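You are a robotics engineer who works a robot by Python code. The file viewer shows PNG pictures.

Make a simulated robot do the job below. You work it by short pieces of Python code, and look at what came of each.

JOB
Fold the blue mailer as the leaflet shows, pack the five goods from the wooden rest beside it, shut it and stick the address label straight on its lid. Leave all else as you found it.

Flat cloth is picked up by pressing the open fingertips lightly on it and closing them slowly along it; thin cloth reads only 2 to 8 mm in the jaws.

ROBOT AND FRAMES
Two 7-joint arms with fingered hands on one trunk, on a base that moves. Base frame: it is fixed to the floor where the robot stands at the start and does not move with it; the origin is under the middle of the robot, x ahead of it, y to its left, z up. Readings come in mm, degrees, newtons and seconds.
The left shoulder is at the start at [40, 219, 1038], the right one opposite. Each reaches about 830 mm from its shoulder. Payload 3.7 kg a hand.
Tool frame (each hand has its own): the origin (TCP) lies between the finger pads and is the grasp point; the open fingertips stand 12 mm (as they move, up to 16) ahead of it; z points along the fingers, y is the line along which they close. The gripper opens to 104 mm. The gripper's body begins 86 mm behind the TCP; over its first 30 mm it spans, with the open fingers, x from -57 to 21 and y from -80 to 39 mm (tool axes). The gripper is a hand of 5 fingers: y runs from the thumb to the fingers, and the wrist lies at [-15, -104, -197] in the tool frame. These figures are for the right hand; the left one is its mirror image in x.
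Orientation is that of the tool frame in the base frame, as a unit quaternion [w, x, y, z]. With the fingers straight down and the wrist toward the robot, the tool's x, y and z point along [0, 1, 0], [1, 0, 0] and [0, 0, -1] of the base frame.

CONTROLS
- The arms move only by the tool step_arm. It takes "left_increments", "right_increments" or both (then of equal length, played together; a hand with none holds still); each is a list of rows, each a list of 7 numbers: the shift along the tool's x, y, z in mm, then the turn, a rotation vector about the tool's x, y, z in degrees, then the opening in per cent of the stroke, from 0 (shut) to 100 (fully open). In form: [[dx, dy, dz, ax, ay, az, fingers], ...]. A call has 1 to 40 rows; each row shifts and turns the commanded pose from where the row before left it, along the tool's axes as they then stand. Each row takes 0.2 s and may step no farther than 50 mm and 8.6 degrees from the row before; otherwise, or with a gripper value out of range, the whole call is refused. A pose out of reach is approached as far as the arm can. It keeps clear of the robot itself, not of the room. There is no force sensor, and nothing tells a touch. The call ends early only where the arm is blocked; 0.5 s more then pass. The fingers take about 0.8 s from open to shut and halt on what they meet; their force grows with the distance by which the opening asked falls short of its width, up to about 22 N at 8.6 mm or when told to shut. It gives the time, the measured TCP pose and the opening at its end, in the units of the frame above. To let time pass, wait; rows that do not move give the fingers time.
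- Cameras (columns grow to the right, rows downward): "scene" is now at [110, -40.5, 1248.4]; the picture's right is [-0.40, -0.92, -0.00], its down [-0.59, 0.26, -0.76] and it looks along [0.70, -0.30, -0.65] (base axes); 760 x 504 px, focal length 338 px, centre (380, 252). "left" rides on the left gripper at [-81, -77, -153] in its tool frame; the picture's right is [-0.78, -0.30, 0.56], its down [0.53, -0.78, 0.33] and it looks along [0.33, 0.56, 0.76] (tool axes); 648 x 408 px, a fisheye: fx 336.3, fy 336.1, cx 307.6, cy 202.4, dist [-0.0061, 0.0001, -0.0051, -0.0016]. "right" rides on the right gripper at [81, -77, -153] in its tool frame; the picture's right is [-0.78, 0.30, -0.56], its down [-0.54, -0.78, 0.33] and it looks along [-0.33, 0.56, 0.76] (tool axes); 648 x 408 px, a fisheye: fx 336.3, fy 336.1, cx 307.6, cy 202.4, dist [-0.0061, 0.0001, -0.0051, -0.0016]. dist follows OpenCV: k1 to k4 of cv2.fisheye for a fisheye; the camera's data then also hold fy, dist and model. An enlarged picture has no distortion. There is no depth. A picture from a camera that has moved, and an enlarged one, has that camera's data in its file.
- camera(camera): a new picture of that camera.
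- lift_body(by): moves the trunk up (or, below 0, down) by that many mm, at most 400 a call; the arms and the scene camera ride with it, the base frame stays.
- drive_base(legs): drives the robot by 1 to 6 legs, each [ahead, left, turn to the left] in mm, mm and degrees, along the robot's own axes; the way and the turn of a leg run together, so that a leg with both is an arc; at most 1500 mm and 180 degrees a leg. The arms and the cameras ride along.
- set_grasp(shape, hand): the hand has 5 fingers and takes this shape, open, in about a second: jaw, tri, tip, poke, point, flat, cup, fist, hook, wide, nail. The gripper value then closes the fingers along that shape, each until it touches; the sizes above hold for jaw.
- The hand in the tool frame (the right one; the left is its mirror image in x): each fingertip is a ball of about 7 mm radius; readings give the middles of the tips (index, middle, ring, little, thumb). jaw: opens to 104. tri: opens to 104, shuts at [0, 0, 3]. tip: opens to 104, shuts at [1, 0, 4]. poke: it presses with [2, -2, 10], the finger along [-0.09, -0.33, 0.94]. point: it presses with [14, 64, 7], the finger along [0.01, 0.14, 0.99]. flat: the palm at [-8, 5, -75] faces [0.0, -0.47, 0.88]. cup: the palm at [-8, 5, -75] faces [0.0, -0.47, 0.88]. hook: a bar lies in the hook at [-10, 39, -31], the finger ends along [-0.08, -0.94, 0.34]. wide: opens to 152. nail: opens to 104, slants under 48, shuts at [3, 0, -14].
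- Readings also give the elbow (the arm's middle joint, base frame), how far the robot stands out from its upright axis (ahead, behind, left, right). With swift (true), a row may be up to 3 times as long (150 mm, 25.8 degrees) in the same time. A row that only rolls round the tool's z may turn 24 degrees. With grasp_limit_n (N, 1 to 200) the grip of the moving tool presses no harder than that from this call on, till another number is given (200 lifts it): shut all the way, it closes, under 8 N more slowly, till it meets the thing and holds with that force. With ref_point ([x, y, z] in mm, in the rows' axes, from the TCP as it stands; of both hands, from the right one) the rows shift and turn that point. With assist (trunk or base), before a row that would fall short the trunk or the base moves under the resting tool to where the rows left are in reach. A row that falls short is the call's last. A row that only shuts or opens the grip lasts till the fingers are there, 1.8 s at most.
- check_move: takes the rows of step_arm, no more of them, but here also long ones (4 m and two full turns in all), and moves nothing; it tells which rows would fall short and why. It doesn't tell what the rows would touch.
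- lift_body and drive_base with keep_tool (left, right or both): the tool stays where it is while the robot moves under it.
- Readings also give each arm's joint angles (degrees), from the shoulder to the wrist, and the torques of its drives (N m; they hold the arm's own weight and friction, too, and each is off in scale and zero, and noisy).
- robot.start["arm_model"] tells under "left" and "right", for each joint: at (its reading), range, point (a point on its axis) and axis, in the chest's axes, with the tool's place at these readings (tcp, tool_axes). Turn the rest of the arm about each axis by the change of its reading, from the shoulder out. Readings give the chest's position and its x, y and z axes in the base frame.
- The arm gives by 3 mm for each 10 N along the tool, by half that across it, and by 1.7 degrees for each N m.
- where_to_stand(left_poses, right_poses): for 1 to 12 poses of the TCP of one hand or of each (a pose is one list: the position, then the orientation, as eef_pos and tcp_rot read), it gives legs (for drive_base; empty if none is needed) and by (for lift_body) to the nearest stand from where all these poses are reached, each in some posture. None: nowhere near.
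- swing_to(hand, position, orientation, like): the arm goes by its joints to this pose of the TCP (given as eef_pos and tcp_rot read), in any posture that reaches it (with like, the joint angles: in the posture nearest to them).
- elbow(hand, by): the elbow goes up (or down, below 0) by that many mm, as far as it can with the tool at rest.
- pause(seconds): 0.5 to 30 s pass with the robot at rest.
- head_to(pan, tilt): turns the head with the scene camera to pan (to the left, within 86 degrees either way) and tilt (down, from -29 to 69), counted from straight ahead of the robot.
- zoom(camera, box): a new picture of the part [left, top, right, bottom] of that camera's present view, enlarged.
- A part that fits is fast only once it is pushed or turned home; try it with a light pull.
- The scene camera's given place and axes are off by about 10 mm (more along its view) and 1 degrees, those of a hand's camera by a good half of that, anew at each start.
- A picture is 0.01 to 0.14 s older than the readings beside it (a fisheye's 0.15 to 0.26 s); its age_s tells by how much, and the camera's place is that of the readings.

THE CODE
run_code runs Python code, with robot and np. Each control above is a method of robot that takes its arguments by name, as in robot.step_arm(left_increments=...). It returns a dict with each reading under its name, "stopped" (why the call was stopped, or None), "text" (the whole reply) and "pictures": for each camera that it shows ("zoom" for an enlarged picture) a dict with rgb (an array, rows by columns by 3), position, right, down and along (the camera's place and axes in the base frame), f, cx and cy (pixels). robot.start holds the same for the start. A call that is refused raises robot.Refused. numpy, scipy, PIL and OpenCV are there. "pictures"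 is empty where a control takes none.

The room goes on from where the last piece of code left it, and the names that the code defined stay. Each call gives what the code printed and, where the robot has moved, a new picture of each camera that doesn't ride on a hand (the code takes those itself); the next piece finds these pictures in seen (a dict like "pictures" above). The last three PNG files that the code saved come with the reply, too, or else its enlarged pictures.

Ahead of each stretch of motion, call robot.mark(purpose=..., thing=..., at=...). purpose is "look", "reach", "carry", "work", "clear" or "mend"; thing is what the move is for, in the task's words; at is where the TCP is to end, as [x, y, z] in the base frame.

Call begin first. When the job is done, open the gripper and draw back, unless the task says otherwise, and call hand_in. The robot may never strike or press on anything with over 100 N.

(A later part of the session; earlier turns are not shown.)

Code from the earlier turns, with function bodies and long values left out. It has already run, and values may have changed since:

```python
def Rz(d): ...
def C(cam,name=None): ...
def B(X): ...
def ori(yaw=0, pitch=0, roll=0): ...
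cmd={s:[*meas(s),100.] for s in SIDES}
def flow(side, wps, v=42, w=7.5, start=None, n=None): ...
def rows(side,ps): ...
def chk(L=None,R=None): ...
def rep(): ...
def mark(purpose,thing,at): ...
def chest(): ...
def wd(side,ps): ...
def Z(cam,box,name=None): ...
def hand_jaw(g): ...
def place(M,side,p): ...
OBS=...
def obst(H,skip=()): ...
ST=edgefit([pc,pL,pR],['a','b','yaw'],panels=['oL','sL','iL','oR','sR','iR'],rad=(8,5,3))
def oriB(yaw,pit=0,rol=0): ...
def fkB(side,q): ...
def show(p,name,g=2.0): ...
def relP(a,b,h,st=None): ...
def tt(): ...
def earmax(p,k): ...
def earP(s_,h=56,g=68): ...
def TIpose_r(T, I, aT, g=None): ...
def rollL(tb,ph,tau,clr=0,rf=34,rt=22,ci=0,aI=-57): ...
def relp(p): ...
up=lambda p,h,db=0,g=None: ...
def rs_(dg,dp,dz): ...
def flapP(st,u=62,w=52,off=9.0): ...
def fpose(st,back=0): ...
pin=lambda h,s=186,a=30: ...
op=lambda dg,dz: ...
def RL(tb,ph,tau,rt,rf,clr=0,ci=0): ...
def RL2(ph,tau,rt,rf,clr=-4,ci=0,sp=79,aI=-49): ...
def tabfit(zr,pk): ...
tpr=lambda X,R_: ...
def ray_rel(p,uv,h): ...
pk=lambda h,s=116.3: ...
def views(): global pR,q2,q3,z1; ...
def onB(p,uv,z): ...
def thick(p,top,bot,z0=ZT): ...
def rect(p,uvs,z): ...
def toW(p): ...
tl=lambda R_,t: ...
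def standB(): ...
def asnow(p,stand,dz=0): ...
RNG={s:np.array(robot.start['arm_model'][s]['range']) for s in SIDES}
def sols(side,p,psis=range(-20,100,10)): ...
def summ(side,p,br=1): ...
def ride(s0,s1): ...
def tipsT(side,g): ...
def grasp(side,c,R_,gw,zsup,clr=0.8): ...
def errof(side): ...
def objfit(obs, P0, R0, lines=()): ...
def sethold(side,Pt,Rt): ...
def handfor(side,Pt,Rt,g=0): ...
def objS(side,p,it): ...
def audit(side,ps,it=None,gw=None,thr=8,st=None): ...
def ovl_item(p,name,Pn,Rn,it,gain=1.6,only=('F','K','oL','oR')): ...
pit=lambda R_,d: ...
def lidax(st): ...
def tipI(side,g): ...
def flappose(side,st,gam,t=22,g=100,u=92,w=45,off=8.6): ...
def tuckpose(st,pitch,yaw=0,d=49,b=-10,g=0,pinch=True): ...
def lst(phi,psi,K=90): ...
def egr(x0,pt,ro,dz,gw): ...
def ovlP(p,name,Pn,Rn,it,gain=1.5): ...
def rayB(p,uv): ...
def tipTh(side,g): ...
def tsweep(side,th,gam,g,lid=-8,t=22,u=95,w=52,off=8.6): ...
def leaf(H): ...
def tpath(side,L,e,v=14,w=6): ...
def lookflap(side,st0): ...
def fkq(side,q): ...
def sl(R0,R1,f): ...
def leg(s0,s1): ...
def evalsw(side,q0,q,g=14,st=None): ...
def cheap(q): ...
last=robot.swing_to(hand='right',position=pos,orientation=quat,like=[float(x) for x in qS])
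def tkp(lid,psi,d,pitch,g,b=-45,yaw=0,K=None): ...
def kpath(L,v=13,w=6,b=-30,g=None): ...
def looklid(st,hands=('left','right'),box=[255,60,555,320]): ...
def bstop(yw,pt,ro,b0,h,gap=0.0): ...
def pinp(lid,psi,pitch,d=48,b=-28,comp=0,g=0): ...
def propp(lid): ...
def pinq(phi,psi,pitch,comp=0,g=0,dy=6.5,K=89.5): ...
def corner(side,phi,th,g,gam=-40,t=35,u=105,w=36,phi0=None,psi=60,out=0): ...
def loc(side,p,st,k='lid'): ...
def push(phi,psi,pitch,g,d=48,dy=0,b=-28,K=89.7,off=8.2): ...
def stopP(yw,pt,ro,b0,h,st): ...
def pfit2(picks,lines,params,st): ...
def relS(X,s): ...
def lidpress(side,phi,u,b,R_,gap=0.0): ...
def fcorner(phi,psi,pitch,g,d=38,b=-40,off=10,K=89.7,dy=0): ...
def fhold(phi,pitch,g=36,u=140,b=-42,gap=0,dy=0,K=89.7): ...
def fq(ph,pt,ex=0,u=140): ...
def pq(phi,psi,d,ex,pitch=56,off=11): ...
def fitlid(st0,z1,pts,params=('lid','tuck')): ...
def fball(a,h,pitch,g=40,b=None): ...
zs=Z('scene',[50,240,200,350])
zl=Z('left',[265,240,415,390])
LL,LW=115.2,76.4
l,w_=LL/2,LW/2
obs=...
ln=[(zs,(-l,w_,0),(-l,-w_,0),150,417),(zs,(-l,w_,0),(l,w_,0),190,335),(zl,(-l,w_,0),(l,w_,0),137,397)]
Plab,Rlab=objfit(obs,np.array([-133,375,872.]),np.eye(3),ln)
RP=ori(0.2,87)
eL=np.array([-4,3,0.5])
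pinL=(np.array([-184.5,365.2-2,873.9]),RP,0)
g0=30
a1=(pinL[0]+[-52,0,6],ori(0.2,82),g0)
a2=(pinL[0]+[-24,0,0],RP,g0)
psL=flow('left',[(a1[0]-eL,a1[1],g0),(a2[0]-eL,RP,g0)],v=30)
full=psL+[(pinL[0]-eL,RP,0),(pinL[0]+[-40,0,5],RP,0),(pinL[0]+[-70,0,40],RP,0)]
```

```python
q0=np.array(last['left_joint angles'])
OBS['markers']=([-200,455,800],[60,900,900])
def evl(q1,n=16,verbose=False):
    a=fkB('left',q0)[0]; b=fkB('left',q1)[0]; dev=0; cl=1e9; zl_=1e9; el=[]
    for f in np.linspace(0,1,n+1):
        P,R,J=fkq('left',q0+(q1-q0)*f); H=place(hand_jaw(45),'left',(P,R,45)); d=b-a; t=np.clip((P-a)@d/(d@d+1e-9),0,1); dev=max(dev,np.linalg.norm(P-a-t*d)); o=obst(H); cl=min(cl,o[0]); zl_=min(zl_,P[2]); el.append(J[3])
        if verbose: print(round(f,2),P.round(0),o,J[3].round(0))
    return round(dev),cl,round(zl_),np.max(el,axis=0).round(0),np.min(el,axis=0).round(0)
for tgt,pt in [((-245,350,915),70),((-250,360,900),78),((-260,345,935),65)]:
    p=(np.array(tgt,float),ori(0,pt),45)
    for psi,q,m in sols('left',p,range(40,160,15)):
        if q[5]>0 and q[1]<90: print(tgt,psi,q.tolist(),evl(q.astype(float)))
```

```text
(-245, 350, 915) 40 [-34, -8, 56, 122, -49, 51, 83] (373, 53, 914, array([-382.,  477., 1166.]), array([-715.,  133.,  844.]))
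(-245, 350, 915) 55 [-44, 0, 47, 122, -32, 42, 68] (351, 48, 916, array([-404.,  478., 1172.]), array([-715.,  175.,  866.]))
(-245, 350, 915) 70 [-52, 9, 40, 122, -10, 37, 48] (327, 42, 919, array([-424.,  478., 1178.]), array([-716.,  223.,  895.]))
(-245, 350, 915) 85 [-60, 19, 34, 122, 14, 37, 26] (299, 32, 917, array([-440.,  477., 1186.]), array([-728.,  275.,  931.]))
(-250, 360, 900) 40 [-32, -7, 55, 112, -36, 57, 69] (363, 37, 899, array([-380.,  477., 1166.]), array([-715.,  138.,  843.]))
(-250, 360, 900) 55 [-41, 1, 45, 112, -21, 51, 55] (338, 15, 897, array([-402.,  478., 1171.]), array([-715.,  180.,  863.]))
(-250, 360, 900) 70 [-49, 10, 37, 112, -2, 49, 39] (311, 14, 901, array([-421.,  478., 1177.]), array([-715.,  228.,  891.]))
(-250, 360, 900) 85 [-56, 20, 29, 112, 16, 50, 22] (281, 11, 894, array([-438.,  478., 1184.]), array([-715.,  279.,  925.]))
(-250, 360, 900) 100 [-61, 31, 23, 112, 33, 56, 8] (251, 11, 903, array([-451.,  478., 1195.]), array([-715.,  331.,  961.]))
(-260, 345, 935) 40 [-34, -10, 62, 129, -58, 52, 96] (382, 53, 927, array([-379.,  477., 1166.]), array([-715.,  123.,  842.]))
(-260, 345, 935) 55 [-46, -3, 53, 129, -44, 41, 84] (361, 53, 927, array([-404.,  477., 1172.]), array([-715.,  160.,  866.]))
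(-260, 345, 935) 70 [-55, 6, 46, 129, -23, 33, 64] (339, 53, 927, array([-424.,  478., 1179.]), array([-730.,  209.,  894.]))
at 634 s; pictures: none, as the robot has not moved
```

```python
import inspect
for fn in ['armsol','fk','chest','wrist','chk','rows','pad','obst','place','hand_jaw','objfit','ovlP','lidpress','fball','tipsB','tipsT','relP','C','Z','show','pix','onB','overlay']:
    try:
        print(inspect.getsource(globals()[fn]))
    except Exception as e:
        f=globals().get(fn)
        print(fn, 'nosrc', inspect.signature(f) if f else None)
print(RNG['left']); print(robot.start['arm_model']['left']); print(OBS)
rep(); print(last['text'])
```

```text
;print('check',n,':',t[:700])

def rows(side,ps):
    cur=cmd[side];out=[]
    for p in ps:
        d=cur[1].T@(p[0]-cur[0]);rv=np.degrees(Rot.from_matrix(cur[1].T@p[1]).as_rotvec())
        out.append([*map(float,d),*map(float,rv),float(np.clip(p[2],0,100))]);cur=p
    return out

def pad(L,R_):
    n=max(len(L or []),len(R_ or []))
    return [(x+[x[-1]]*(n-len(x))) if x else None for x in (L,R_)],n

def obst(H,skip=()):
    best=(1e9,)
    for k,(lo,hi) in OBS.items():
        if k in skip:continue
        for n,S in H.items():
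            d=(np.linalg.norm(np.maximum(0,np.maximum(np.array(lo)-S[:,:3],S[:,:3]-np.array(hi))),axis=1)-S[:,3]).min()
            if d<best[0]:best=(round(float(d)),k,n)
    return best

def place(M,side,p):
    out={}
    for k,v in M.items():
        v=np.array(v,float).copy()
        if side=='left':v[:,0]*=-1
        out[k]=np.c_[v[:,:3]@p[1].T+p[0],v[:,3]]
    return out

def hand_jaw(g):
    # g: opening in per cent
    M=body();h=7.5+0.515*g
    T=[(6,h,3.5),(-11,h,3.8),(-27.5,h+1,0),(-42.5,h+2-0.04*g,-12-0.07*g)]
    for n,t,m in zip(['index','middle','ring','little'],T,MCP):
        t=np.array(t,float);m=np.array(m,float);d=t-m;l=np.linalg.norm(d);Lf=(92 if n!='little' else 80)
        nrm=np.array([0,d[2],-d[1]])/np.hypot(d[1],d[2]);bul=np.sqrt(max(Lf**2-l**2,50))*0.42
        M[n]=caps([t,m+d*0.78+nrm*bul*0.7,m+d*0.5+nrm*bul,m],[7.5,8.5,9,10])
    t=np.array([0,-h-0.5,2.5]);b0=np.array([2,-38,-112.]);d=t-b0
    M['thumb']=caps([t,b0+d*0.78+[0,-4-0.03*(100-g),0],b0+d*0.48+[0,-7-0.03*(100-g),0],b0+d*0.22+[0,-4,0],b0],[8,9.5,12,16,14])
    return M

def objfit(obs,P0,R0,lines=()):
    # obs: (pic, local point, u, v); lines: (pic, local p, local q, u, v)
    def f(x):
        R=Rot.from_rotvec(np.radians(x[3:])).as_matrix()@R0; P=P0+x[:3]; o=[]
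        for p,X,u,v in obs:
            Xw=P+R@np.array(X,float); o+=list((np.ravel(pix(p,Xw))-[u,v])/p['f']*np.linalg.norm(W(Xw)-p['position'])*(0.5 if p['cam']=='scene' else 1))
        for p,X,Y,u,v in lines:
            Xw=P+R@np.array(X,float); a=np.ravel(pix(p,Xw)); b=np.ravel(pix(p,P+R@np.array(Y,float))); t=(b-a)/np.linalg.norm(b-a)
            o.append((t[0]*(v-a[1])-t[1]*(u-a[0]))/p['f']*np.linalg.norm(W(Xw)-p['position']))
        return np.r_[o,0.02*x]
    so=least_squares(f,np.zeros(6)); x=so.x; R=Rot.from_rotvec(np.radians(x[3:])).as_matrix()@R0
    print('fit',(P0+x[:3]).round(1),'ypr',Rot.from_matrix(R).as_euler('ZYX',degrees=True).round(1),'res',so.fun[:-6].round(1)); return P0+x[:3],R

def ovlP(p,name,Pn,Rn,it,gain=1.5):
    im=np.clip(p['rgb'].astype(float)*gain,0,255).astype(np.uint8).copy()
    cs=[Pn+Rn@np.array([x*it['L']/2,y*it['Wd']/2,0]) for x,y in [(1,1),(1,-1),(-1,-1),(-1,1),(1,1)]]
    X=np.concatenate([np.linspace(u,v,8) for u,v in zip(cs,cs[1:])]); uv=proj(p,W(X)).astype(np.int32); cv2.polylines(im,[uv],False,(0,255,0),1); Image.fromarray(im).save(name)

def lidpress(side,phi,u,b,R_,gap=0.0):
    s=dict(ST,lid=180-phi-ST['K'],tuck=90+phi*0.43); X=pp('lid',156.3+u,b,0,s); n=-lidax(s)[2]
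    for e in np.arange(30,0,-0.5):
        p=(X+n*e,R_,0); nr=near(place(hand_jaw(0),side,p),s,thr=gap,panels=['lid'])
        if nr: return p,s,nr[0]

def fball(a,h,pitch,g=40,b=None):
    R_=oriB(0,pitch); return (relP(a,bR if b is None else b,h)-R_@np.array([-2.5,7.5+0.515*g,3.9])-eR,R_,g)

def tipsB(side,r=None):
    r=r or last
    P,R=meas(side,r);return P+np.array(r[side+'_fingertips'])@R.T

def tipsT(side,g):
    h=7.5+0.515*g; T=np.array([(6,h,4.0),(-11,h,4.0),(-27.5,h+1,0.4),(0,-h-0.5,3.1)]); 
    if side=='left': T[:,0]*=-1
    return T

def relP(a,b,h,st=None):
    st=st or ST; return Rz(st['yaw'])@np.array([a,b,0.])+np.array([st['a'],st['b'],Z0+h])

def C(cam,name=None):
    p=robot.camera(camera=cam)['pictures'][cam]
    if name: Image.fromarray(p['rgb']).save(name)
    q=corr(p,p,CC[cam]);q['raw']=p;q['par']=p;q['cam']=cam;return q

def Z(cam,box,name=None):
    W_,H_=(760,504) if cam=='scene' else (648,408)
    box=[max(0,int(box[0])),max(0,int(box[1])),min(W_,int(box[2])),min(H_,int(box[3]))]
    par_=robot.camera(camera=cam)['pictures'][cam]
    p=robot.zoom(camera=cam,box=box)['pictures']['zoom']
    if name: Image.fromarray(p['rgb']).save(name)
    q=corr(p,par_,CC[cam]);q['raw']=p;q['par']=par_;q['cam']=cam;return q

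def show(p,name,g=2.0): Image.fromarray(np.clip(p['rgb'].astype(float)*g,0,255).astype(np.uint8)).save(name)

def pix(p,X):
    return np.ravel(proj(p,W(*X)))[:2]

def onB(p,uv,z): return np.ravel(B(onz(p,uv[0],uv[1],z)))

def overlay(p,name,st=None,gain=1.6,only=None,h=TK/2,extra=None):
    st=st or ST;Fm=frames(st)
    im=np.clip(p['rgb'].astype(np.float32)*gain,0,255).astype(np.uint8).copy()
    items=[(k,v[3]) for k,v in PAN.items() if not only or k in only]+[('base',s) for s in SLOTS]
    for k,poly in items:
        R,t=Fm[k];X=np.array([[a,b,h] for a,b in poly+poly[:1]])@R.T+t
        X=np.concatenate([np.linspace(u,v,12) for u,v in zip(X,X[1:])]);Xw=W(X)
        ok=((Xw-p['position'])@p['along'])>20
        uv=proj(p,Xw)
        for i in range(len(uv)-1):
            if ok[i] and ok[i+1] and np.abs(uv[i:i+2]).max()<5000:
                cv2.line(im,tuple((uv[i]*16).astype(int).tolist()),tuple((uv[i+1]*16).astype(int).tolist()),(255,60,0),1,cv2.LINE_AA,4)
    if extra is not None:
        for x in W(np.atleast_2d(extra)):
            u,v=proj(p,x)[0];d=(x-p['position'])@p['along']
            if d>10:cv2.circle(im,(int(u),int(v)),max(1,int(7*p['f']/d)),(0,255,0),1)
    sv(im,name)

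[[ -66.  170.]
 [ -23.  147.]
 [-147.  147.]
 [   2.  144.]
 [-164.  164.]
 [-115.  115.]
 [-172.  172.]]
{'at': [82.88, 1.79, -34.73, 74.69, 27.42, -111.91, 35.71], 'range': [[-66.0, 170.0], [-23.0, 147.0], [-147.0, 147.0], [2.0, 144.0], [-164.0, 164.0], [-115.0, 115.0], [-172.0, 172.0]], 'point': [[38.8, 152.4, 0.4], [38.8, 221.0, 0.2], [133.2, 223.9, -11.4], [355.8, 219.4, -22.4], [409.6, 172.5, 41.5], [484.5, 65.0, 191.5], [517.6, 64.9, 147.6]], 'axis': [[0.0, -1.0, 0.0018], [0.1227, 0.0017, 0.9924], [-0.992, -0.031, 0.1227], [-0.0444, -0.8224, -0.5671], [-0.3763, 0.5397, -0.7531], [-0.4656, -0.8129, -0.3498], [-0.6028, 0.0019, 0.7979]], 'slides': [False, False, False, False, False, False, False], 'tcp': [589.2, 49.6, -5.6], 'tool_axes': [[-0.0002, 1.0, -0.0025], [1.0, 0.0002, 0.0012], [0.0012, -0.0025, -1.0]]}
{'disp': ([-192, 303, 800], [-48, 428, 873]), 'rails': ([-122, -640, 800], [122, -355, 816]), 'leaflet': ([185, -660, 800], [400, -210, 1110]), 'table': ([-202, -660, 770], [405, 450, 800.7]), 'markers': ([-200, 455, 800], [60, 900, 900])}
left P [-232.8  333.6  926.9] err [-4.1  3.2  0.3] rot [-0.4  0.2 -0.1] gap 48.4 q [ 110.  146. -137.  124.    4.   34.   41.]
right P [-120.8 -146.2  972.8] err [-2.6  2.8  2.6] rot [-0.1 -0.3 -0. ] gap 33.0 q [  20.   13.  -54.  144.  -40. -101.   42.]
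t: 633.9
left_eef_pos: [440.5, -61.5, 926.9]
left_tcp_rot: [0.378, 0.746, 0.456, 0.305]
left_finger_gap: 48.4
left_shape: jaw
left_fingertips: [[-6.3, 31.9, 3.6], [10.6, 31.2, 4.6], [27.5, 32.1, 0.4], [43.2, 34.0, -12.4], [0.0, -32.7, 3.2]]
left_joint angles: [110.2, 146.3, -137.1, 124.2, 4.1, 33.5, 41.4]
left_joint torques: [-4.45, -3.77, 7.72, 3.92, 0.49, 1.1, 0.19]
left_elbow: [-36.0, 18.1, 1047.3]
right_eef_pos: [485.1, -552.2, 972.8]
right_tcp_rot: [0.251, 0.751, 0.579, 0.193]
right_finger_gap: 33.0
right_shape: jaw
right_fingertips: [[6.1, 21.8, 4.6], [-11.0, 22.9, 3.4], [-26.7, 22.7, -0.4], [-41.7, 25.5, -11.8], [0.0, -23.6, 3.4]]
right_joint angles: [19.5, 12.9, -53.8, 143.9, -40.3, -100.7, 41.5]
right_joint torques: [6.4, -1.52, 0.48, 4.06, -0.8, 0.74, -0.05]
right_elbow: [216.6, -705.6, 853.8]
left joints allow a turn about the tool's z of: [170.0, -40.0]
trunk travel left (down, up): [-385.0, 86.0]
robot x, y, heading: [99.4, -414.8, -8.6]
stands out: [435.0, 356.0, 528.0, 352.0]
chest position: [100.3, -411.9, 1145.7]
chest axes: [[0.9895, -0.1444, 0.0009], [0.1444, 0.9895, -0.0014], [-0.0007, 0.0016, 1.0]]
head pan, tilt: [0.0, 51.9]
at 634 s; pictures: none, as the robot has not moved
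```

```python
import time
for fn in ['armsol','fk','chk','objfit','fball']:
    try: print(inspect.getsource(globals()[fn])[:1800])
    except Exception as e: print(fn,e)
q0=np.array(last['left_joint angles']);print(q0, fkq('left',q0)[2].round(0))
t0=time.time()
print(sols('left',pinL,range(-40,180,10)),time.time()-t0)
```

```text
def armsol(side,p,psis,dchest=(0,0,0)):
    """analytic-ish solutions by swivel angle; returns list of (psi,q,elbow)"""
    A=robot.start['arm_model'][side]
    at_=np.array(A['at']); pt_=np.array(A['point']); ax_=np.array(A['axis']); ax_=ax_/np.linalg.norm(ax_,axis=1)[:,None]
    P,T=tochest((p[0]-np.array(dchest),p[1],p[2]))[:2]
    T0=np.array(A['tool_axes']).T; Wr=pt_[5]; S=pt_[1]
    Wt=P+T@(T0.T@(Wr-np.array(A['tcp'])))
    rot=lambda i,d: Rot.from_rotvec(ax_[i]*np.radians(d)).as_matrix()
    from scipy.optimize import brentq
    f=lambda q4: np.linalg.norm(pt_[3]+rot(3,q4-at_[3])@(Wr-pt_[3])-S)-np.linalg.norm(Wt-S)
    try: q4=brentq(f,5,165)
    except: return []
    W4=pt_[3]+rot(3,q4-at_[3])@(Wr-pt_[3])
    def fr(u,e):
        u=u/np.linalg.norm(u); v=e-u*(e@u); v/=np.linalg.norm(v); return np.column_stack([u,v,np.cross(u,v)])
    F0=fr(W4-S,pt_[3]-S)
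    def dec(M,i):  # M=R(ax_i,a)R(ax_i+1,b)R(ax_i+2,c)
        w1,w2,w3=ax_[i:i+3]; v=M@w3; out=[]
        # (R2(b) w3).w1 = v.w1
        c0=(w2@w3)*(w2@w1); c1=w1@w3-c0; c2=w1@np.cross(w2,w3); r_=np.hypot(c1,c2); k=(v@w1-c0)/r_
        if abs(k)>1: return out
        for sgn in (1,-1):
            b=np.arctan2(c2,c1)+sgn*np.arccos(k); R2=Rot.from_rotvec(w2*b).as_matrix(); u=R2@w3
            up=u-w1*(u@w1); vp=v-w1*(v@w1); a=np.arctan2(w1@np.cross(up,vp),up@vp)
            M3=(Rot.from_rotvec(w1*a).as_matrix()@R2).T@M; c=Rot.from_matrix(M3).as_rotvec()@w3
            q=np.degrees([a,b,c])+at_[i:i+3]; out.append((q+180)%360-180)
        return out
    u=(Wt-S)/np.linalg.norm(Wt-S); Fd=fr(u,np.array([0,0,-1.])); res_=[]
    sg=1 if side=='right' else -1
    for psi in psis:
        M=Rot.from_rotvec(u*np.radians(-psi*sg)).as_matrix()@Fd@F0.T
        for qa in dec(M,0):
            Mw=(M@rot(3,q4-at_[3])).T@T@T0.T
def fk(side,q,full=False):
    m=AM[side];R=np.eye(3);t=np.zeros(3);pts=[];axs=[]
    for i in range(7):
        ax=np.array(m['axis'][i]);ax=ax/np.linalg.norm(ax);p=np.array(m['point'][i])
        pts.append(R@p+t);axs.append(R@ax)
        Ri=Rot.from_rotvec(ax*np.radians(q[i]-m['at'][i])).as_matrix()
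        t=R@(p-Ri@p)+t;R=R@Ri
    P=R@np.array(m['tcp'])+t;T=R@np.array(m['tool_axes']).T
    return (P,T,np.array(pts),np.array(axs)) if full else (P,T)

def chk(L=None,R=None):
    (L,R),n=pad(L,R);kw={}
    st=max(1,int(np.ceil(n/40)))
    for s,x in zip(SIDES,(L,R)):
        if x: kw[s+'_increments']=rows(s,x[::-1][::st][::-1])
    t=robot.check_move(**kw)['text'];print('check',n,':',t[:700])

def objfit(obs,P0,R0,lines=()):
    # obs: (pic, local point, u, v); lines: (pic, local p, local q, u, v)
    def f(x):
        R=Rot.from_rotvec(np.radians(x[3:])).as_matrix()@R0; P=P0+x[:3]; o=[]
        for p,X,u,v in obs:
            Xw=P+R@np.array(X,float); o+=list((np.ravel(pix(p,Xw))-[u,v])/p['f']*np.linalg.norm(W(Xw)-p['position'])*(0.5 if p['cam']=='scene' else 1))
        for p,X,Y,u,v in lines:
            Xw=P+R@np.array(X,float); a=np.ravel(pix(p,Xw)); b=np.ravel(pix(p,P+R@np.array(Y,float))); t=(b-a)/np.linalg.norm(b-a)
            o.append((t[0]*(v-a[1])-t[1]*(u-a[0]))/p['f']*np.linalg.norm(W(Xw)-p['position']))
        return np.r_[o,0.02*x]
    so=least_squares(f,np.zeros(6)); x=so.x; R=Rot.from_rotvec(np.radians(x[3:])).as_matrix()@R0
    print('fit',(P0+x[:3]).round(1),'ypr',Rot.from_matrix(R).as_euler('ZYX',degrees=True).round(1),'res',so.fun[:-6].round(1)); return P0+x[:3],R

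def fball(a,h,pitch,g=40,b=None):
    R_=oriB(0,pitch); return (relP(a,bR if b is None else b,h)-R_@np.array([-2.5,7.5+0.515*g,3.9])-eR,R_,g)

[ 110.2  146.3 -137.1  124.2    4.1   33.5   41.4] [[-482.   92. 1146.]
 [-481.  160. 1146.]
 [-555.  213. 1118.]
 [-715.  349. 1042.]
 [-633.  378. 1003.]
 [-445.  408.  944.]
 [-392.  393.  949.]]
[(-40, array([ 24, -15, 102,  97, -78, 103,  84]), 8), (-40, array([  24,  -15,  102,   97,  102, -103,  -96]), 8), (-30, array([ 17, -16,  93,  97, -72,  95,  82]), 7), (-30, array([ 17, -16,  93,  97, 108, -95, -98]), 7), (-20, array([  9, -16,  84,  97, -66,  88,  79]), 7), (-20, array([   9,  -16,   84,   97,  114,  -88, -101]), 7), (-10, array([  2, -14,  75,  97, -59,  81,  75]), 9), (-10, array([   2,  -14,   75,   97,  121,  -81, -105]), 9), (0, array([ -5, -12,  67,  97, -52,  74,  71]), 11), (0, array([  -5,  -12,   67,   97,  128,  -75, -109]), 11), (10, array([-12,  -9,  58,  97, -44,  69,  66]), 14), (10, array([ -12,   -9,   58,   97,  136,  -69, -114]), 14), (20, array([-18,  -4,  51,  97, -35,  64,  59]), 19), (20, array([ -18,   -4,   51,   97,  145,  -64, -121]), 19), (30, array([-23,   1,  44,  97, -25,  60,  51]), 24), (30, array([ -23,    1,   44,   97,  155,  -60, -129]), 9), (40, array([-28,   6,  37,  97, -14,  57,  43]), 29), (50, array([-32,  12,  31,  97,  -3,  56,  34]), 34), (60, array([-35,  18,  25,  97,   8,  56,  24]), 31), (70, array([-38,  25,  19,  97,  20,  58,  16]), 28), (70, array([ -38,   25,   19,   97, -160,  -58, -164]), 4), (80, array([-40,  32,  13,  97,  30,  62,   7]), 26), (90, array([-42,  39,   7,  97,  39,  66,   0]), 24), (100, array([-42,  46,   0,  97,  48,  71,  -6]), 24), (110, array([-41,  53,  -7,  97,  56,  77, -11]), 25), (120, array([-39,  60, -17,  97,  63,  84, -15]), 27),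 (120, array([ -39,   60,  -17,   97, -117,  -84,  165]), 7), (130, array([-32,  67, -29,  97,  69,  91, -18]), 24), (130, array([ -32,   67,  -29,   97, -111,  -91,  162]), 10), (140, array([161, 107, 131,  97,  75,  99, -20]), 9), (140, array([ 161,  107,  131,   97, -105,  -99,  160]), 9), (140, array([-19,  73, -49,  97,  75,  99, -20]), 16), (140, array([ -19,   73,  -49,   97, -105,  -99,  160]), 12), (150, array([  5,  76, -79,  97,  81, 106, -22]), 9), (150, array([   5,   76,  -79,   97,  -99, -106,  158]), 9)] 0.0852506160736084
at 634 s; pictures: none, as the robot has not moved
```

```python
def devq(qa,qb,n=14):
    Ps=np.array([fkq('left',qa+(qb-qa)*f)[0] for f in np.linspace(0,1,n+1)]); a,b=Ps[0],Ps[-1]; d=b-a
    t=np.clip((Ps-a)@d/(d@d+1e-9),0,1); return np.linalg.norm(Ps-a-t[:,None]*d,axis=1).max(), min(a[2],b[2])-Ps[:,2].min()
res=[];t0=time.time()
for a_ in (-260,-230,-200):
  for b_ in (280,340,380):
    for z_ in (890,930,990):
      for pit in (60,75,87):
        p=(np.array([a_,b_,z_*1.]),ori(0,pit),45)
        for psi,q,m in sols('left',p,range(40,170,15)):
            if q[1]<90 and q[5]>0 and m>4:
                d,s=devq(q0,q.astype(float),8); res.append((round(d),round(s),a_,b_,z_,pit,psi,q.tolist()))
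res.sort();print(len(res),time.time()-t0)
for r in res[:25]:print(r)
```

```text
361 2.4081757068634033
(62, 0, -200, 340, 890, 75, 160, [22, 86, -101, 114, 86, 100, -29])
(67, 0, -230, 380, 890, 87, 160, [-20, 80, -58, 100, 78, 110, -20])
(69, 0, -200, 280, 990, 87, 145, [-8, 88, -65, 130, 79, 102, -43])
(71, 0, -200, 380, 890, 75, 160, [-24, 88, -54, 108, 86, 99, -20])
(73, 0, -230, 340, 890, 87, 160, [-9, 78, -70, 105, 76, 110, -28])
(74, 0, -230, 280, 930, 87, 160, [14, 80, -96, 120, 74, 110, -43])
(75, 0, -200, 280, 930, 87, 145, [4, 79, -79, 119, 76, 103, -41])
(78, 0, -260, 380, 890, 87, 160, [-48, 76, -30, 100, 71, 108, -19])
(84, 0, -200, 280, 890, 87, 145, [5, 73, -81, 110, 75, 105, -39])
(85, 0, -200, 280, 890, 75, 160, [42, 78, -124, 120, 87, 105, -41])
(90, 0, -200, 380, 890, 87, 145, [-31, 76, -39, 99, 75, 100, -18])
(93, 0, -200, 340, 890, 87, 145, [-20, 75, -52, 104, 75, 101, -26])
(94, 0, -260, 340, 890, 87, 160, [-41, 74, -38, 106, 69, 107, -26])
(94, 0, -230, 280, 890, 75, 160, [-19, 80, -62, 121, 78, 98, -41])
(94, 0, -230, 280, 890, 87, 145, [-26, 70, -49, 111, 67, 99, -37])
(95, 0, -260, 280, 930, 87, 160, [-41, 76, -40, 121, 65, 103, -40])
(95, 0, -200, 280, 890, 75, 145, [-21, 78, -53, 120, 80, 91, -40])
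(96, 0, -260, 280, 890, 87, 160, [-28, 71, -53, 112, 65, 105, -38])
(96, 0, -230, 280, 930, 75, 160, [-49, 85, -32, 129, 78, 97, -42])
(96, 0, -230, 340, 930, 87, 160, [-27, 85, -52, 113, 76, 109, -30])
(98, 0, -200, 280, 930, 75, 145, [-45, 83, -28, 128, 82, 90, -41])
(99, 0, -230, 280, 930, 87, 145, [-38, 74, -36, 120, 68, 98, -39])
(100, 0, -200, 280, 890, 87, 130, [-26, 67, -43, 110, 68, 93, -35])
(101, 0, -230, 380, 890, 87, 145, [-49, 71, -21, 100, 69, 99, -16])
(101, 0, -230, 380, 930, 87, 160, [-58, 85, -20, 108, 78, 109, -21])
at 634 s; pictures: none, as the robot has not moved
```

```python
for P_ in ([-245,363,880],[-235,363,878],[-255,363,885]):
    p=(np.array(P_,float),ori(0.2,87),45)
    for psi,q,m in sols('left',p,range(80,150,10)):
        if q[1]<90 and q[5]>0:
            d,s=devq(q0,q.astype(float),16); print(P_,psi,q.tolist(),m,'dev',round(d),'sink',round(s),evl(q.astype(float))[1:])
print(ST)
for pit in (58,64,70):
    inc=np.radians(90-pit); far=relP(58.5,-20.1,79.8); R_=oriB(0,pit)
    P_=far-R_[:,2]*108+Rz(ST['yaw'])@np.array([0,-2.,0])
    print(pit,P_.round(0),wd('left',[(P_,R_,0)]))
    for s in sols('left',(P_,R_,0),range(-20,130,20)): print('   ',s)
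```

```text
[-245, 363, 880] 80 [-47, 20, 24, 101, 16, 63, 20] 19 dev 269 sink 0 (-21, 881, array([-431.,  478., 1181.]), array([-715.,  277.,  908.]))
[-245, 363, 880] 90 [-50, 27, 19, 101, 26, 66, 12] 16 dev 247 sink 0 (-11, 884, array([-441.,  478., 1187.]), array([-715.,  311.,  930.]))
[-245, 363, 880] 100 [-52, 34, 13, 101, 35, 70, 4] 14 dev 225 sink 0 (-4, 883, array([-450.,  477., 1193.]), array([-715.,  342.,  953.]))
[-245, 363, 880] 110 [-54, 42, 7, 101, 43, 75, -2] 12 dev 201 sink 0 (-1, 881, array([-457.,  478., 1200.]), array([-715.,  349.,  979.]))
[-245, 363, 880] 120 [-55, 49, 1, 101, 50, 81, -8] 11 dev 178 sink 0 (2, 881, array([-462.,  478., 1206.]), array([-715.,  349., 1000.]))
[-245, 363, 880] 130 [-54, 56, -6, 101, 57, 87, -12] 12 dev 155 sink 0 (4, 881, array([-466.,  478., 1213.]), array([-715.,  349., 1019.]))
[-245, 363, 880] 140 [-52, 64, -15, 101, 63, 94, -16] 14 dev 127 sink 0 (10, 880, array([-468.,  478., 1221.]), array([-715.,  349., 1041.]))
[-235, 363, 878] 80 [-46, 22, 22, 100, 19, 63, 18] 20 dev 264 sink 0 (-23, 879, array([-433.,  478., 1182.]), array([-715.,  286.,  911.]))
[-235, 363, 878] 90 [-49, 29, 17, 100, 28, 66, 10] 17 dev 241 sink 0 (-12, 879, array([-443.,  478., 1188.]), array([-715.,  320.,  934.]))
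[-235, 363, 878] 100 [-51, 36, 11, 100, 37, 70, 3] 15 dev 220 sink 0 (-4, 877, array([-451.,  478., 1194.]), array([-715.,  349.,  956.]))
[-235, 363, 878] 110 [-52, 44, 5, 100, 45, 75, -4] 14 dev 196 sink 0 (-7, 878, array([-457.,  478., 1201.]), array([-715.,  349.,  980.]))
[-235, 363, 878] 120 [-53, 51, -1, 100, 52, 81, -9] 13 dev 172 sink 0 (-7, 878, array([-462.,  478., 1207.]), array([-715.,  349., 1002.]))
[-235, 363, 878] 130 [-51, 58, -9, 100, 59, 88, -14] 15 dev 149 sink 0 (-5, 880, array([-466.,  478., 1214.]), array([-715.,  349., 1021.]))
[-235, 363, 878] 140 [-48, 65, -19, 100, 65, 95, -17] 18 dev 122 sink 0 (3, 877, array([-468.,  478., 1220.]), array([-715.,  349., 1037.]))
[-255, 363, 885] 80 [-48, 18, 26, 102, 14, 63, 22] 18 dev 274 sink 0 (-19, 884, array([-430.,  477., 1180.]), array([-715.,  267.,  905.]))
[-255, 363, 885] 90 [-51, 25, 21, 102, 24, 66, 14] 15 dev 253 sink 0 (-10, 889, array([-440.,  478., 1186.]), array([-715.,  301.,  927.]))
[-255, 363, 885] 100 [-54, 32, 16, 102, 33, 70, 6] 12 dev 231 sink 0 (-3, 889, array([-449.,  478., 1193.]), array([-715.,  334.,  950.]))
[-255, 363, 885] 110 [-56, 39, 10, 102, 41, 75, 0] 10 dev 208 sink 0 (4, 887, array([-457.,  478., 1199.]), array([-715.,  349.,  973.]))
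[-255, 363, 885] 120 [-57, 47, 4, 102, 48, 80, -6] 9 dev 185 sink 0 (7, 886, array([-461.,  478., 1206.]), array([-715.,  349.,  999.]))
[-255, 363, 885] 130 [-58, 54, -2, 102, 55, 86, -11] 8 dev 161 sink 0 (14, 883, array([-465.,  478., 1213.]), array([-715.,  349., 1020.]))
[-255, 363, 885] 140 [-56, 62, -10, 102, 61, 93, -16] 10 dev 136 sink 0 (16, 886, array([-468.,  478., 1221.]), array([-715.,  349., 1041.]))
{'base': 0.0, 'F': 87.7, 'K': 89.7, 'lid': 90.5, 'tuck': 90, 'eFL': 90, 'eKL': 90, 'oL': np.float64(89.25858643808702), 'sL': 87, 'iL': 93, 'dL': 88, 'eFR': 90, 'eKR': 90, 'oR': np.float64(89.5062004403523), 'sR': 85, 'iR': 95, 'dR': 87, 'a': 11.43109416120694, 'b': -39.84355120967168, 'yaw': -15.85727881229641, 'dz': 0.0, 'pit': 0.0, 'rol': 0.0}
58 [-26. -52. 939.] [339.]
    (-20, array([ -8, -15, -19, 120,  -1, -23, -16]), 8)
    (0, array([  -1,    1,  -29,  120,  150,   28, -154]), 14)
    (0, array([ -1,   1, -29, 120, -30, -28,  26]), 24)
    (20, array([   9,   14,  -41,  120,  137,   39, -128]), 24)
    (20, array([  9,  14, -41, 120, -43, -39,  52]), 24)
    (40, array([  22,   25,  -57,  120,  133,   51, -110]), 24)
    (40, array([ 22,  25, -57, 120, -47, -51,  70]), 24)
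    (60, array([ 40,  32, -76, 120, 134,  65, -95]), 24)
    (60, array([ 40,  32, -76, 120, -46, -65,  85]), 24)
    (80, array([ 59,  33, -98, 120, 138,  77, -82]), 24)
    (80, array([ 59,  33, -98, 120, -42, -77,  98]), 24)
    (100, array([  78,   27, -118,  120,  145,   88,  -68]), 19)
    (100, array([  78,   27, -118,  120,  -35,  -88,  112]), 24)
    (120, array([  92,   17, -135,  120,  155,   97,  -52]), 9)
    (120, array([  92,   17, -135,  120,  -25,  -97,  128]), 12)
64 [-32. -51. 929.] [354.]
    (-20, array([-10, -13, -18, 117,  12, -10, -28]), 10)
    (0, array([  -4,    2,  -29,  117,  129,   17, -133]), 25)
    (0, array([ -4,   2, -29, 117, -51, -17,  47]), 25)
    (20, array([   6,   16,  -42,  117,  118,   32, -110]), 27)
    (20, array([  6,  16, -42, 117, -62, -32,  70]), 27)
    (40, array([ 19,  26, -58, 117, 118,  48, -98]), 27)
    (40, array([ 19,  26, -58, 117, -62, -48,  82]), 27)
    (60, array([ 37,  32, -79, 117, 121,  63, -87]), 27)
    (60, array([ 37,  32, -79, 117, -59, -64,  93]), 27)
    (80, array([  56,   32, -100,  117,  127,   78,  -77]), 27)
    (80, array([  56,   32, -100,  117,  -53,  -78,  103]), 27)
    (100, array([  74,   26, -121,  117,  136,   91,  -65]), 24)
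    (100, array([  74,   26, -121,  117,  -44,  -91,  115]), 24)
    (120, array([  87,   16, -137,  117,  147,  102,  -51]), 10)
    (120, array([  87,   16, -137,  117,  -33, -102,  129]), 10)
70 [-36. -49. 919.] [375.]
    (-20, array([-12, -11, -17, 112, -60,   5,  47]), 12)
    (-20, array([ -12,  -11,  -17,  112,  120,   -5, -134]), 12)
    (0, array([ -6,   3, -29, 112,  83,  13, -86]), 26)
    (0, array([ -6,   3, -29, 112, -97, -13,  93]), 26)
    (20, array([  4,  16, -43, 112,  94,  30, -88]), 32)
    (20, array([  4,  16, -43, 112, -86, -30,  92]), 32)
    (40, array([ 17,  26, -60, 112, 102,  47, -84]), 32)
    (40, array([ 17,  26, -60, 112, -78, -47,  96]), 32)
    (60, array([ 34,  32, -80, 112, 109,  64, -79]), 32)
    (60, array([ 34,  32, -80, 112, -71, -64, 101]), 32)
    (80, array([  53,   31, -102,  112,  117,   80,  -72]), 32)
    (80, array([  53,   31, -102,  112,  -63,  -80,  108]), 32)
    (100, array([  70,   25, -122,  112,  127,   94,  -63]), 21)
    (100, array([  70,   25, -122,  112,  -53,  -94,  117]), 21)
    (120, array([  83,   15, -139,  112,  139,  107,  -51]), 8)
    (120, array([  83,   15, -139,  112,  -41, -107,  129]), 8)
at 634 s; pictures: none, as the robot has not moved
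```

```python
p=C('scene','s.png'); z=Z('scene',[270,165,460,320],'zb.png'); pl=C('left'); show(pl,'l.png',1.5)
```

```text
at 634 s; pictures: s.png, zb.png, l.png
```

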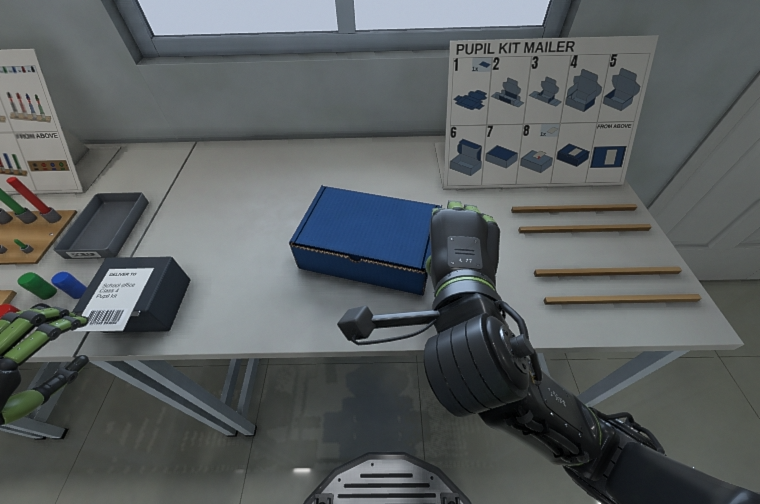

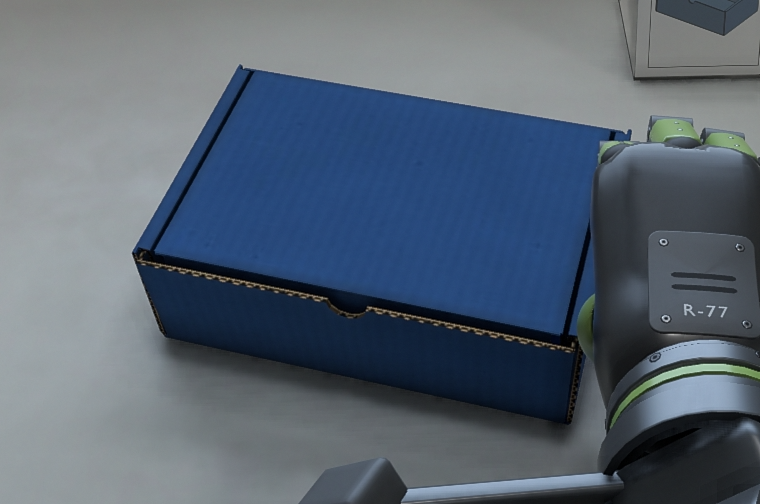

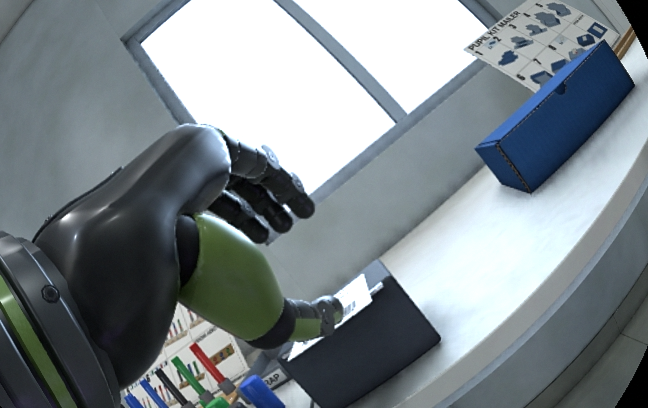

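```python
z=Z('scene',[515,115,635,185],'zl.png'); z=Z('scene',[585,135,635,175],'zl2.png')
```

```text
at 634 s; pictures: zl.png, zl2.png
```

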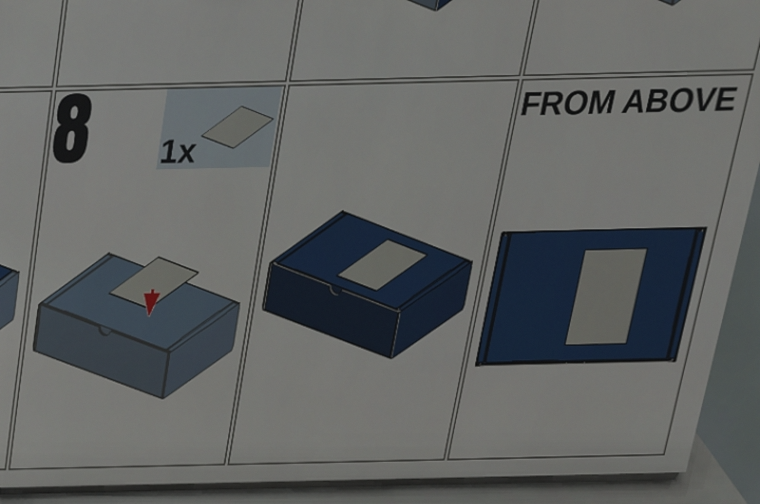

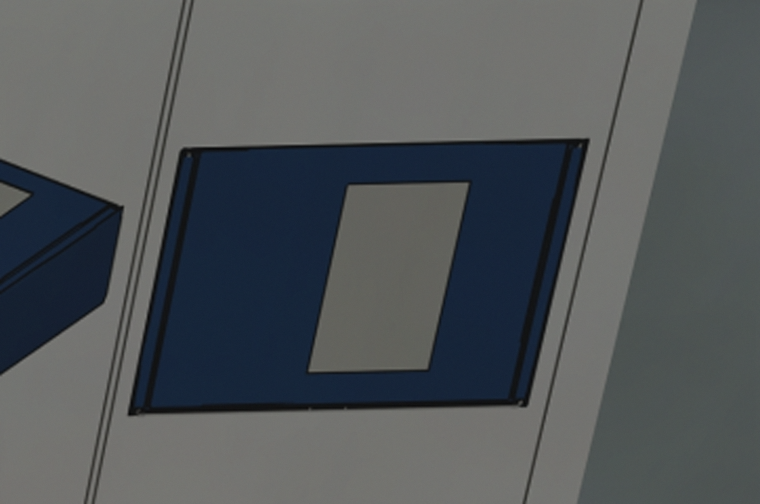

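```python
res=[]
for a_ in (-275,-260):
  for b_ in (330,363):
    for z_ in (890,910):
      for pit in (80,87):
        p=(np.array([a_,b_,z_*1.]),ori(0.2,pit),45)
        for psi,q,m in sols('left',p,range(110,150,10)):
            if q[1]<90 and q[5]>0 and m>3:
                d,s=devq(q0,q.astype(float),12)
                if d<185: res.append((evl(q.astype(float),12)[1],round(d),a_,b_,z_,pit,psi,m,q.tolist()))
res.sort(reverse=True)
for r in res[:24]:print(r)
evl(np.array(res[0][-1],float),12,True)
```

```text
(46, 166, -275, 330, 890, 87, 140, 6, [-60, 56, -7, 107, 54, 90, -19])
(43, 180, -260, 330, 890, 87, 130, 8, [-58, 52, -4, 107, 52, 85, -16])
(42, 164, -260, 330, 910, 87, 140, 4, [-62, 61, -6, 111, 59, 90, -22])
(37, 154, -260, 330, 890, 87, 140, 10, [-56, 60, -12, 107, 58, 91, -21])
(25, 152, -275, 363, 890, 87, 140, 4, [-62, 57, -3, 103, 56, 92, -13])
(24, 174, -275, 363, 890, 87, 130, 4, [-62, 50, 3, 103, 50, 85, -8])
(14, 166, -260, 363, 890, 87, 130, 6, [-60, 53, 0, 103, 54, 86, -11])
(14, 141, -260, 363, 890, 87, 140, 7, [-59, 61, -7, 103, 60, 93, -15])
0.0 [-234.  335.  927.] (53, 'disp', 'thumb') [-715.  349. 1042.]
0.08 [-246.  354.  940.] (72, 'disp', 'thumb') [-705.  383. 1109.]
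0.17 [-242.  352.  954.] (77, 'disp', 'thumb') [-674.  412. 1164.]
0.25 [-230.  331.  961.] (73, 'disp', 'thumb') [-629.  436. 1201.]
0.33 [-216.  297.  960.] (64, 'disp', 'thumb') [-578.  455. 1216.]
0.42 [-206.  257.  955.] (58, 'disp', 'thumb') [-530.  468. 1210.]
0.5 [-201.  217.  950.] (68, 'disp', 'thumb') [-492.  475. 1186.]
0.58 [-199.  187.  946.] (67, 'disp', 'wrist') [-470.  478. 1149.]
0.67 [-199.  174.  943.] (56, 'disp', 'wrist') [-468.  475. 1107.]
0.75 [-200.  182.  937.] (63, 'disp', 'wrist') [-487.  468. 1068.]
0.83 [-208.  213.  924.] (74, 'disp', 'thumb') [-523.  457. 1040.]
0.92 [-230.  264.  907.] (46, 'disp', 'thumb') [-571.  442. 1029.]
1.0 [-274.  330.  891.] (73, 'disp', 'thumb') [-625.  422. 1038.]
at 634 s; pictures: none, as the robot has not moved
```

```python
pS=(np.array([-260,330,890.]),ori(0.2,87),cmd['left'][2])
qS=[-56,60,-12,107,58,91,-21]
mark('reach','address label',pinL[0])
pos,quat=toW(pS)
try:
    last=robot.swing_to(hand='left',position=pos,orientation=quat,like=[float(x) for x in qS])
    cmd['left']=[pS[0],pS[1],pS[2]]
    print(last['stopped'],last['t']);rep();print(B(last['left_elbow']))
    pl=C('left'); show(pl,'l.png',1.5)
except robot.Refused as e: print('refused',e)
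```

```text
refused it found no way there; nothing moved
at 634 s; pictures: scene
```

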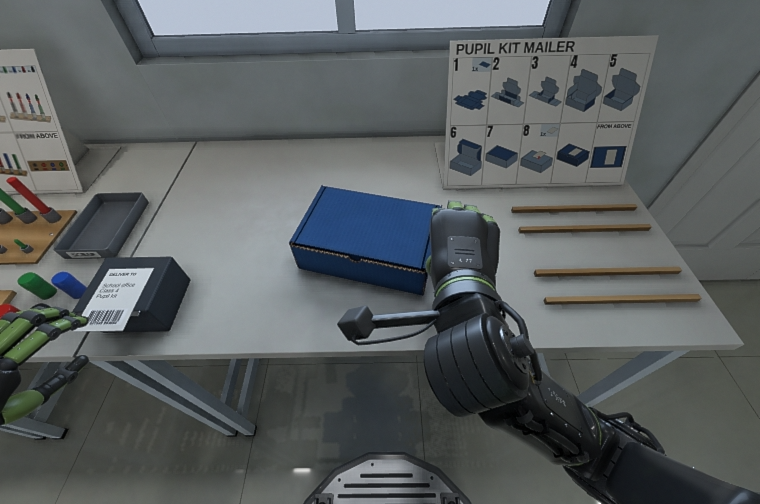

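```python
res=[]
for a_ in (-275,-260,-245,-230):
  for b_ in (300,330,363):
    for z_ in (890,910,930):
      for pit in (87,):
        p=(np.array([a_,b_,z_*1.]),ori(0.2,pit),45)
        S_=sols('left',p,range(-40,190,10))
        fl=[x[0] for x in S_ if x[1][1]>90 and x[1][5]>0]
        for psi,q,m in S_:
            if q[1]<90 and q[5]>0 and m>8 and psi>=110:
                d,s=devq(q0,q.astype(float),12)
                if d<140:
                    c=evl(q.astype(float),12)[1]
                    if c>=22: res.append((c,round(d),a_,b_,z_,pit,psi,m,q.tolist(),fl))
res.sort(key=lambda r:r[1])
for r in res[:30]:print(r)
print(robot.check_move(left_increments=rows('left',[pS]))['text'])
print(robot.check_move(left_increments=rows('left',[pinL]))['text'])
```

```text
(33, 98, -275, 363, 890, 87, 160, 9, [-54, 72, -24, 103, 67, 106, -21], [])
(29, 99, -260, 330, 890, 87, 160, 9, [-39, 74, -40, 107, 68, 106, -29], [160])
(32, 100, -230, 300, 890, 87, 150, 12, [-24, 73, -53, 110, 70, 103, -34], [150])
(30, 100, -230, 300, 910, 87, 150, 13, [-30, 75, -46, 114, 70, 102, -35], [150])
(36, 101, -230, 300, 930, 87, 150, 14, [-38, 78, -38, 118, 71, 101, -36], [150])
(50, 104, -260, 300, 890, 87, 160, 10, [-33, 72, -48, 110, 66, 105, -34], [160])
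(53, 105, -260, 300, 910, 87, 160, 10, [-40, 75, -41, 115, 66, 105, -36], [160])
(53, 110, -260, 300, 930, 87, 160, 11, [-49, 77, -31, 119, 67, 104, -36], [])
(42, 113, -260, 330, 910, 87, 160, 9, [-49, 76, -31, 111, 68, 106, -29], [])
(41, 113, -245, 300, 890, 87, 150, 15, [-37, 70, -39, 110, 66, 100, -33], [150, 160])
(41, 113, -245, 300, 910, 87, 150, 16, [-43, 72, -32, 114, 66, 99, -34], [160])
(45, 114, -275, 330, 890, 87, 160, 11, [-49, 70, -30, 107, 64, 104, -27], [])
(27, 116, -230, 330, 910, 87, 150, 14, [-41, 76, -33, 111, 71, 101, -29], [])
(53, 119, -275, 300, 890, 87, 160, 12, [-45, 69, -35, 110, 62, 103, -33], [170])
(28, 119, -230, 300, 890, 87, 140, 20, [-39, 67, -32, 110, 65, 95, -31], [150])
(50, 120, -245, 300, 930, 87, 150, 14, [-52, 74, -24, 118, 67, 99, -35], [160])
(29, 122, -230, 300, 910, 87, 140, 21, [-45, 69, -26, 114, 66, 94, -32], [150])
(39, 123, -230, 330, 930, 87, 150, 13, [-53, 78, -21, 115, 71, 101, -30], [160])
(53, 124, -275, 300, 910, 87, 160, 13, [-52, 70, -28, 115, 62, 102, -34], [170])
(38, 127, -230, 300, 930, 87, 140, 14, [-52, 70, -18, 118, 66, 93, -33], [150])
(35, 128, -260, 330, 890, 87, 150, 15, [-51, 67, -23, 107, 63, 99, -25], [160])
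(34, 128, -245, 330, 910, 87, 150, 14, [-52, 72, -23, 111, 67, 100, -28], [160])
(52, 129, -260, 300, 890, 87, 150, 17, [-46, 66, -29, 110, 62, 98, -31], [160])
(53, 129, -260, 300, 910, 87, 150, 13, [-53, 68, -22, 115, 62, 97, -32], [160])
(46, 135, -245, 300, 890, 87, 140, 19, [-47, 63, -24, 110, 61, 93, -29], [150, 160])
every row is in reach
left fingertips at the last pose, as now bent (base frame): [[414.0, -65.0, 922.0], [417.0, -48.0, 922.0], [415.0, -31.0, 923.0], [405.0, -14.0, 926.0], [411.0, -59.0, 859.0]]
every row is in reach
left fingertips at the last pose, as now bent (base frame): [[494.0, -43.0, 906.0], [496.0, -26.0, 906.0], [494.0, -8.0, 907.0], [485.0, 8.0, 910.0], [490.0, -36.0, 842.0]]
at 634 s; pictures: scene
```

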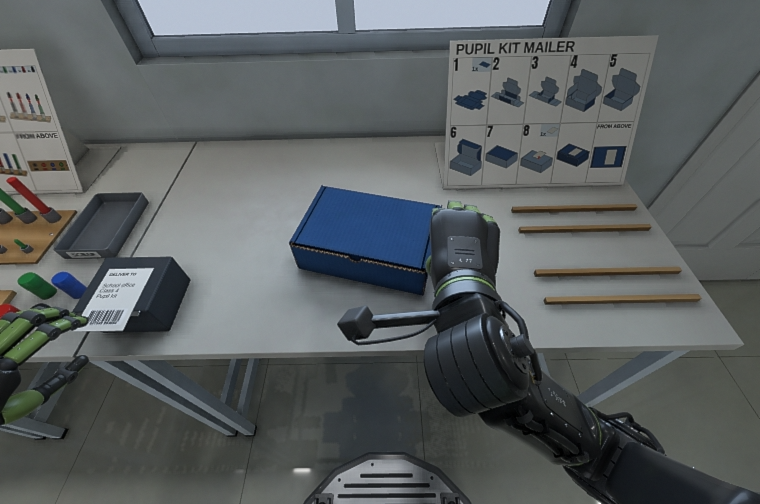

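```python
print(pinL, cmd['left'])
pre=(pinL[0]+[-45,0,0],pinL[1],30)
paths={'direct':[pre,(pinL[0],pinL[1],30)],
 'viaS':[(pS[0],pS[1],40),pre,(pinL[0],pinL[1],30)],
 'via2':[(np.array([-250,350,900.]),ori(0,80),35),pre,(pinL[0],pinL[1],30)]}
for k,w in paths.items():
    for v,ww in ((42,7.5),(20,4),(10,2)):
        L=flow('left',w,v=v,w=ww)
        t=robot.check_move(left_increments=rows('left',L[:40]))['text']
        print(k,v,len(L),t.split('\n')[0][:600])
```

```text
(array([-184.5,  363.2,  873.9]), array([[-0. ,  0.1,  1. ],
       [ 1. ,  0. ,  0. ],
       [ 0. ,  1. , -0.1]]), 0) [array([-228.7,  330.4,  926.6]), array([[ 0.3,  0.5,  0.8],
       [ 1. , -0.2, -0.2],
       [ 0.1,  0.8, -0.5]]), 47.246983397457655]
direct 42 6 left hand would fall short: row 2, 3, 4, 5, 6 (row 2: joint 2, 3 at its end (1 is at the shoulder); short by 11.0 mm and 4.0 degrees; another posture of the arm reaches the last pose; with assist the robot looks for a place from which the rows are in reach)
direct 20 11 left hand would fall short: row 3, 4, 5, 6, 7, 8, 10, 11 (row 3: joint 2, 3 at its end (1 is at the shoulder); short by 5.0 mm and 2.0 degrees; another posture of the arm reaches the last pose; with assist the robot looks for a place from which the rows are in reach)
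direct 10 21 left hand would fall short: row 6, 7, 8, 9, 10, 19, 20, 21 (row 6: joint 2, 3 at its end (1 is at the shoulder); short by 5.0 mm and 2.0 degrees; another posture of the arm reaches the last pose; with assist the robot looks for a place from which the rows are in reach)
viaS 42 7 every row is in reach
viaS 20 13 left hand would fall short: row 4, 5, 6, 7, 8, 9, 12, 13 (row 4: joint 2, 3 at its end (1 is at the shoulder); short by 6.0 mm and 4.0 degrees; another posture of the arm reaches the last pose; with assist the robot looks for a place from which the rows are in reach)
viaS 10 26 left hand would fall short: row 7, 15, 23, 24, 25, 26 (row 7: joint 2, 3 at its end (1 is at the shoulder); short by 3.0 mm and 2.0 degrees; another posture of the arm reaches the last pose; with assist the robot looks for a place from which the rows are in reach)
via2 42 6 every row is in reach
via2 20 11 left hand would fall short: row 4, 5, 6, 7, 8, 9, 10, 11 (row 4: joint 2, 3 at its end (1 is at the shoulder); short by 6.0 mm and 4.0 degrees; another posture of the arm reaches the last pose; with assist the robot looks for a place from which the rows are in reach)
via2 10 22 left hand would fall short: row 7, 10, 11, 12, 13, 14, 15, 16, 17, 18, 20, 21, 22 (row 7: joint 2, 3 at its end (1 is at the shoulder); short by 3.0 mm and 2.0 degrees; another posture of the arm reaches the last pose; with assist the robot looks for a place from which the rows are in reach)
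at 634 s; pictures: scene
```

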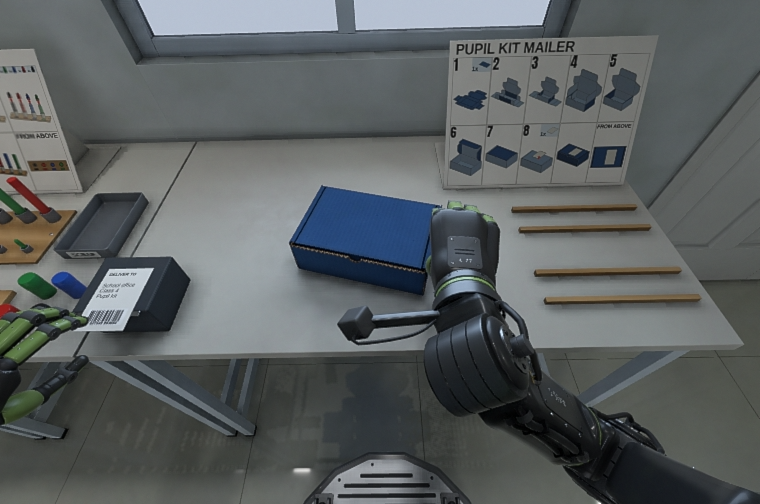

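```python
cands=[([-260,330,910.],[-49,76,-31,111,68,106,-29]),([-275,330,890.],[-49,70,-30,107,64,104,-27]),([-260,300,930.],[-49,77,-31,119,67,104,-36])]
for P_,qS in cands:
    pS=(np.array(P_),ori(0.2,87),cmd['left'][2]); pos,quat=toW(pS)
    try:
        last=robot.swing_to(hand='left',position=pos,orientation=quat,like=[float(x) for x in qS])
        cmd['left']=[pS[0],pS[1],pS[2]]
        print(last['stopped'],last['t']);rep();print(B(last['left_elbow']))
        pl=C('left'); show(pl,'l.png',1.5); break
    except robot.Refused as e: print('refused',e)
```

```text
refused it found no way there; nothing moved
refused it found no way there; nothing moved
refused it found no way there; nothing moved
at 634 s; pictures: scene
```

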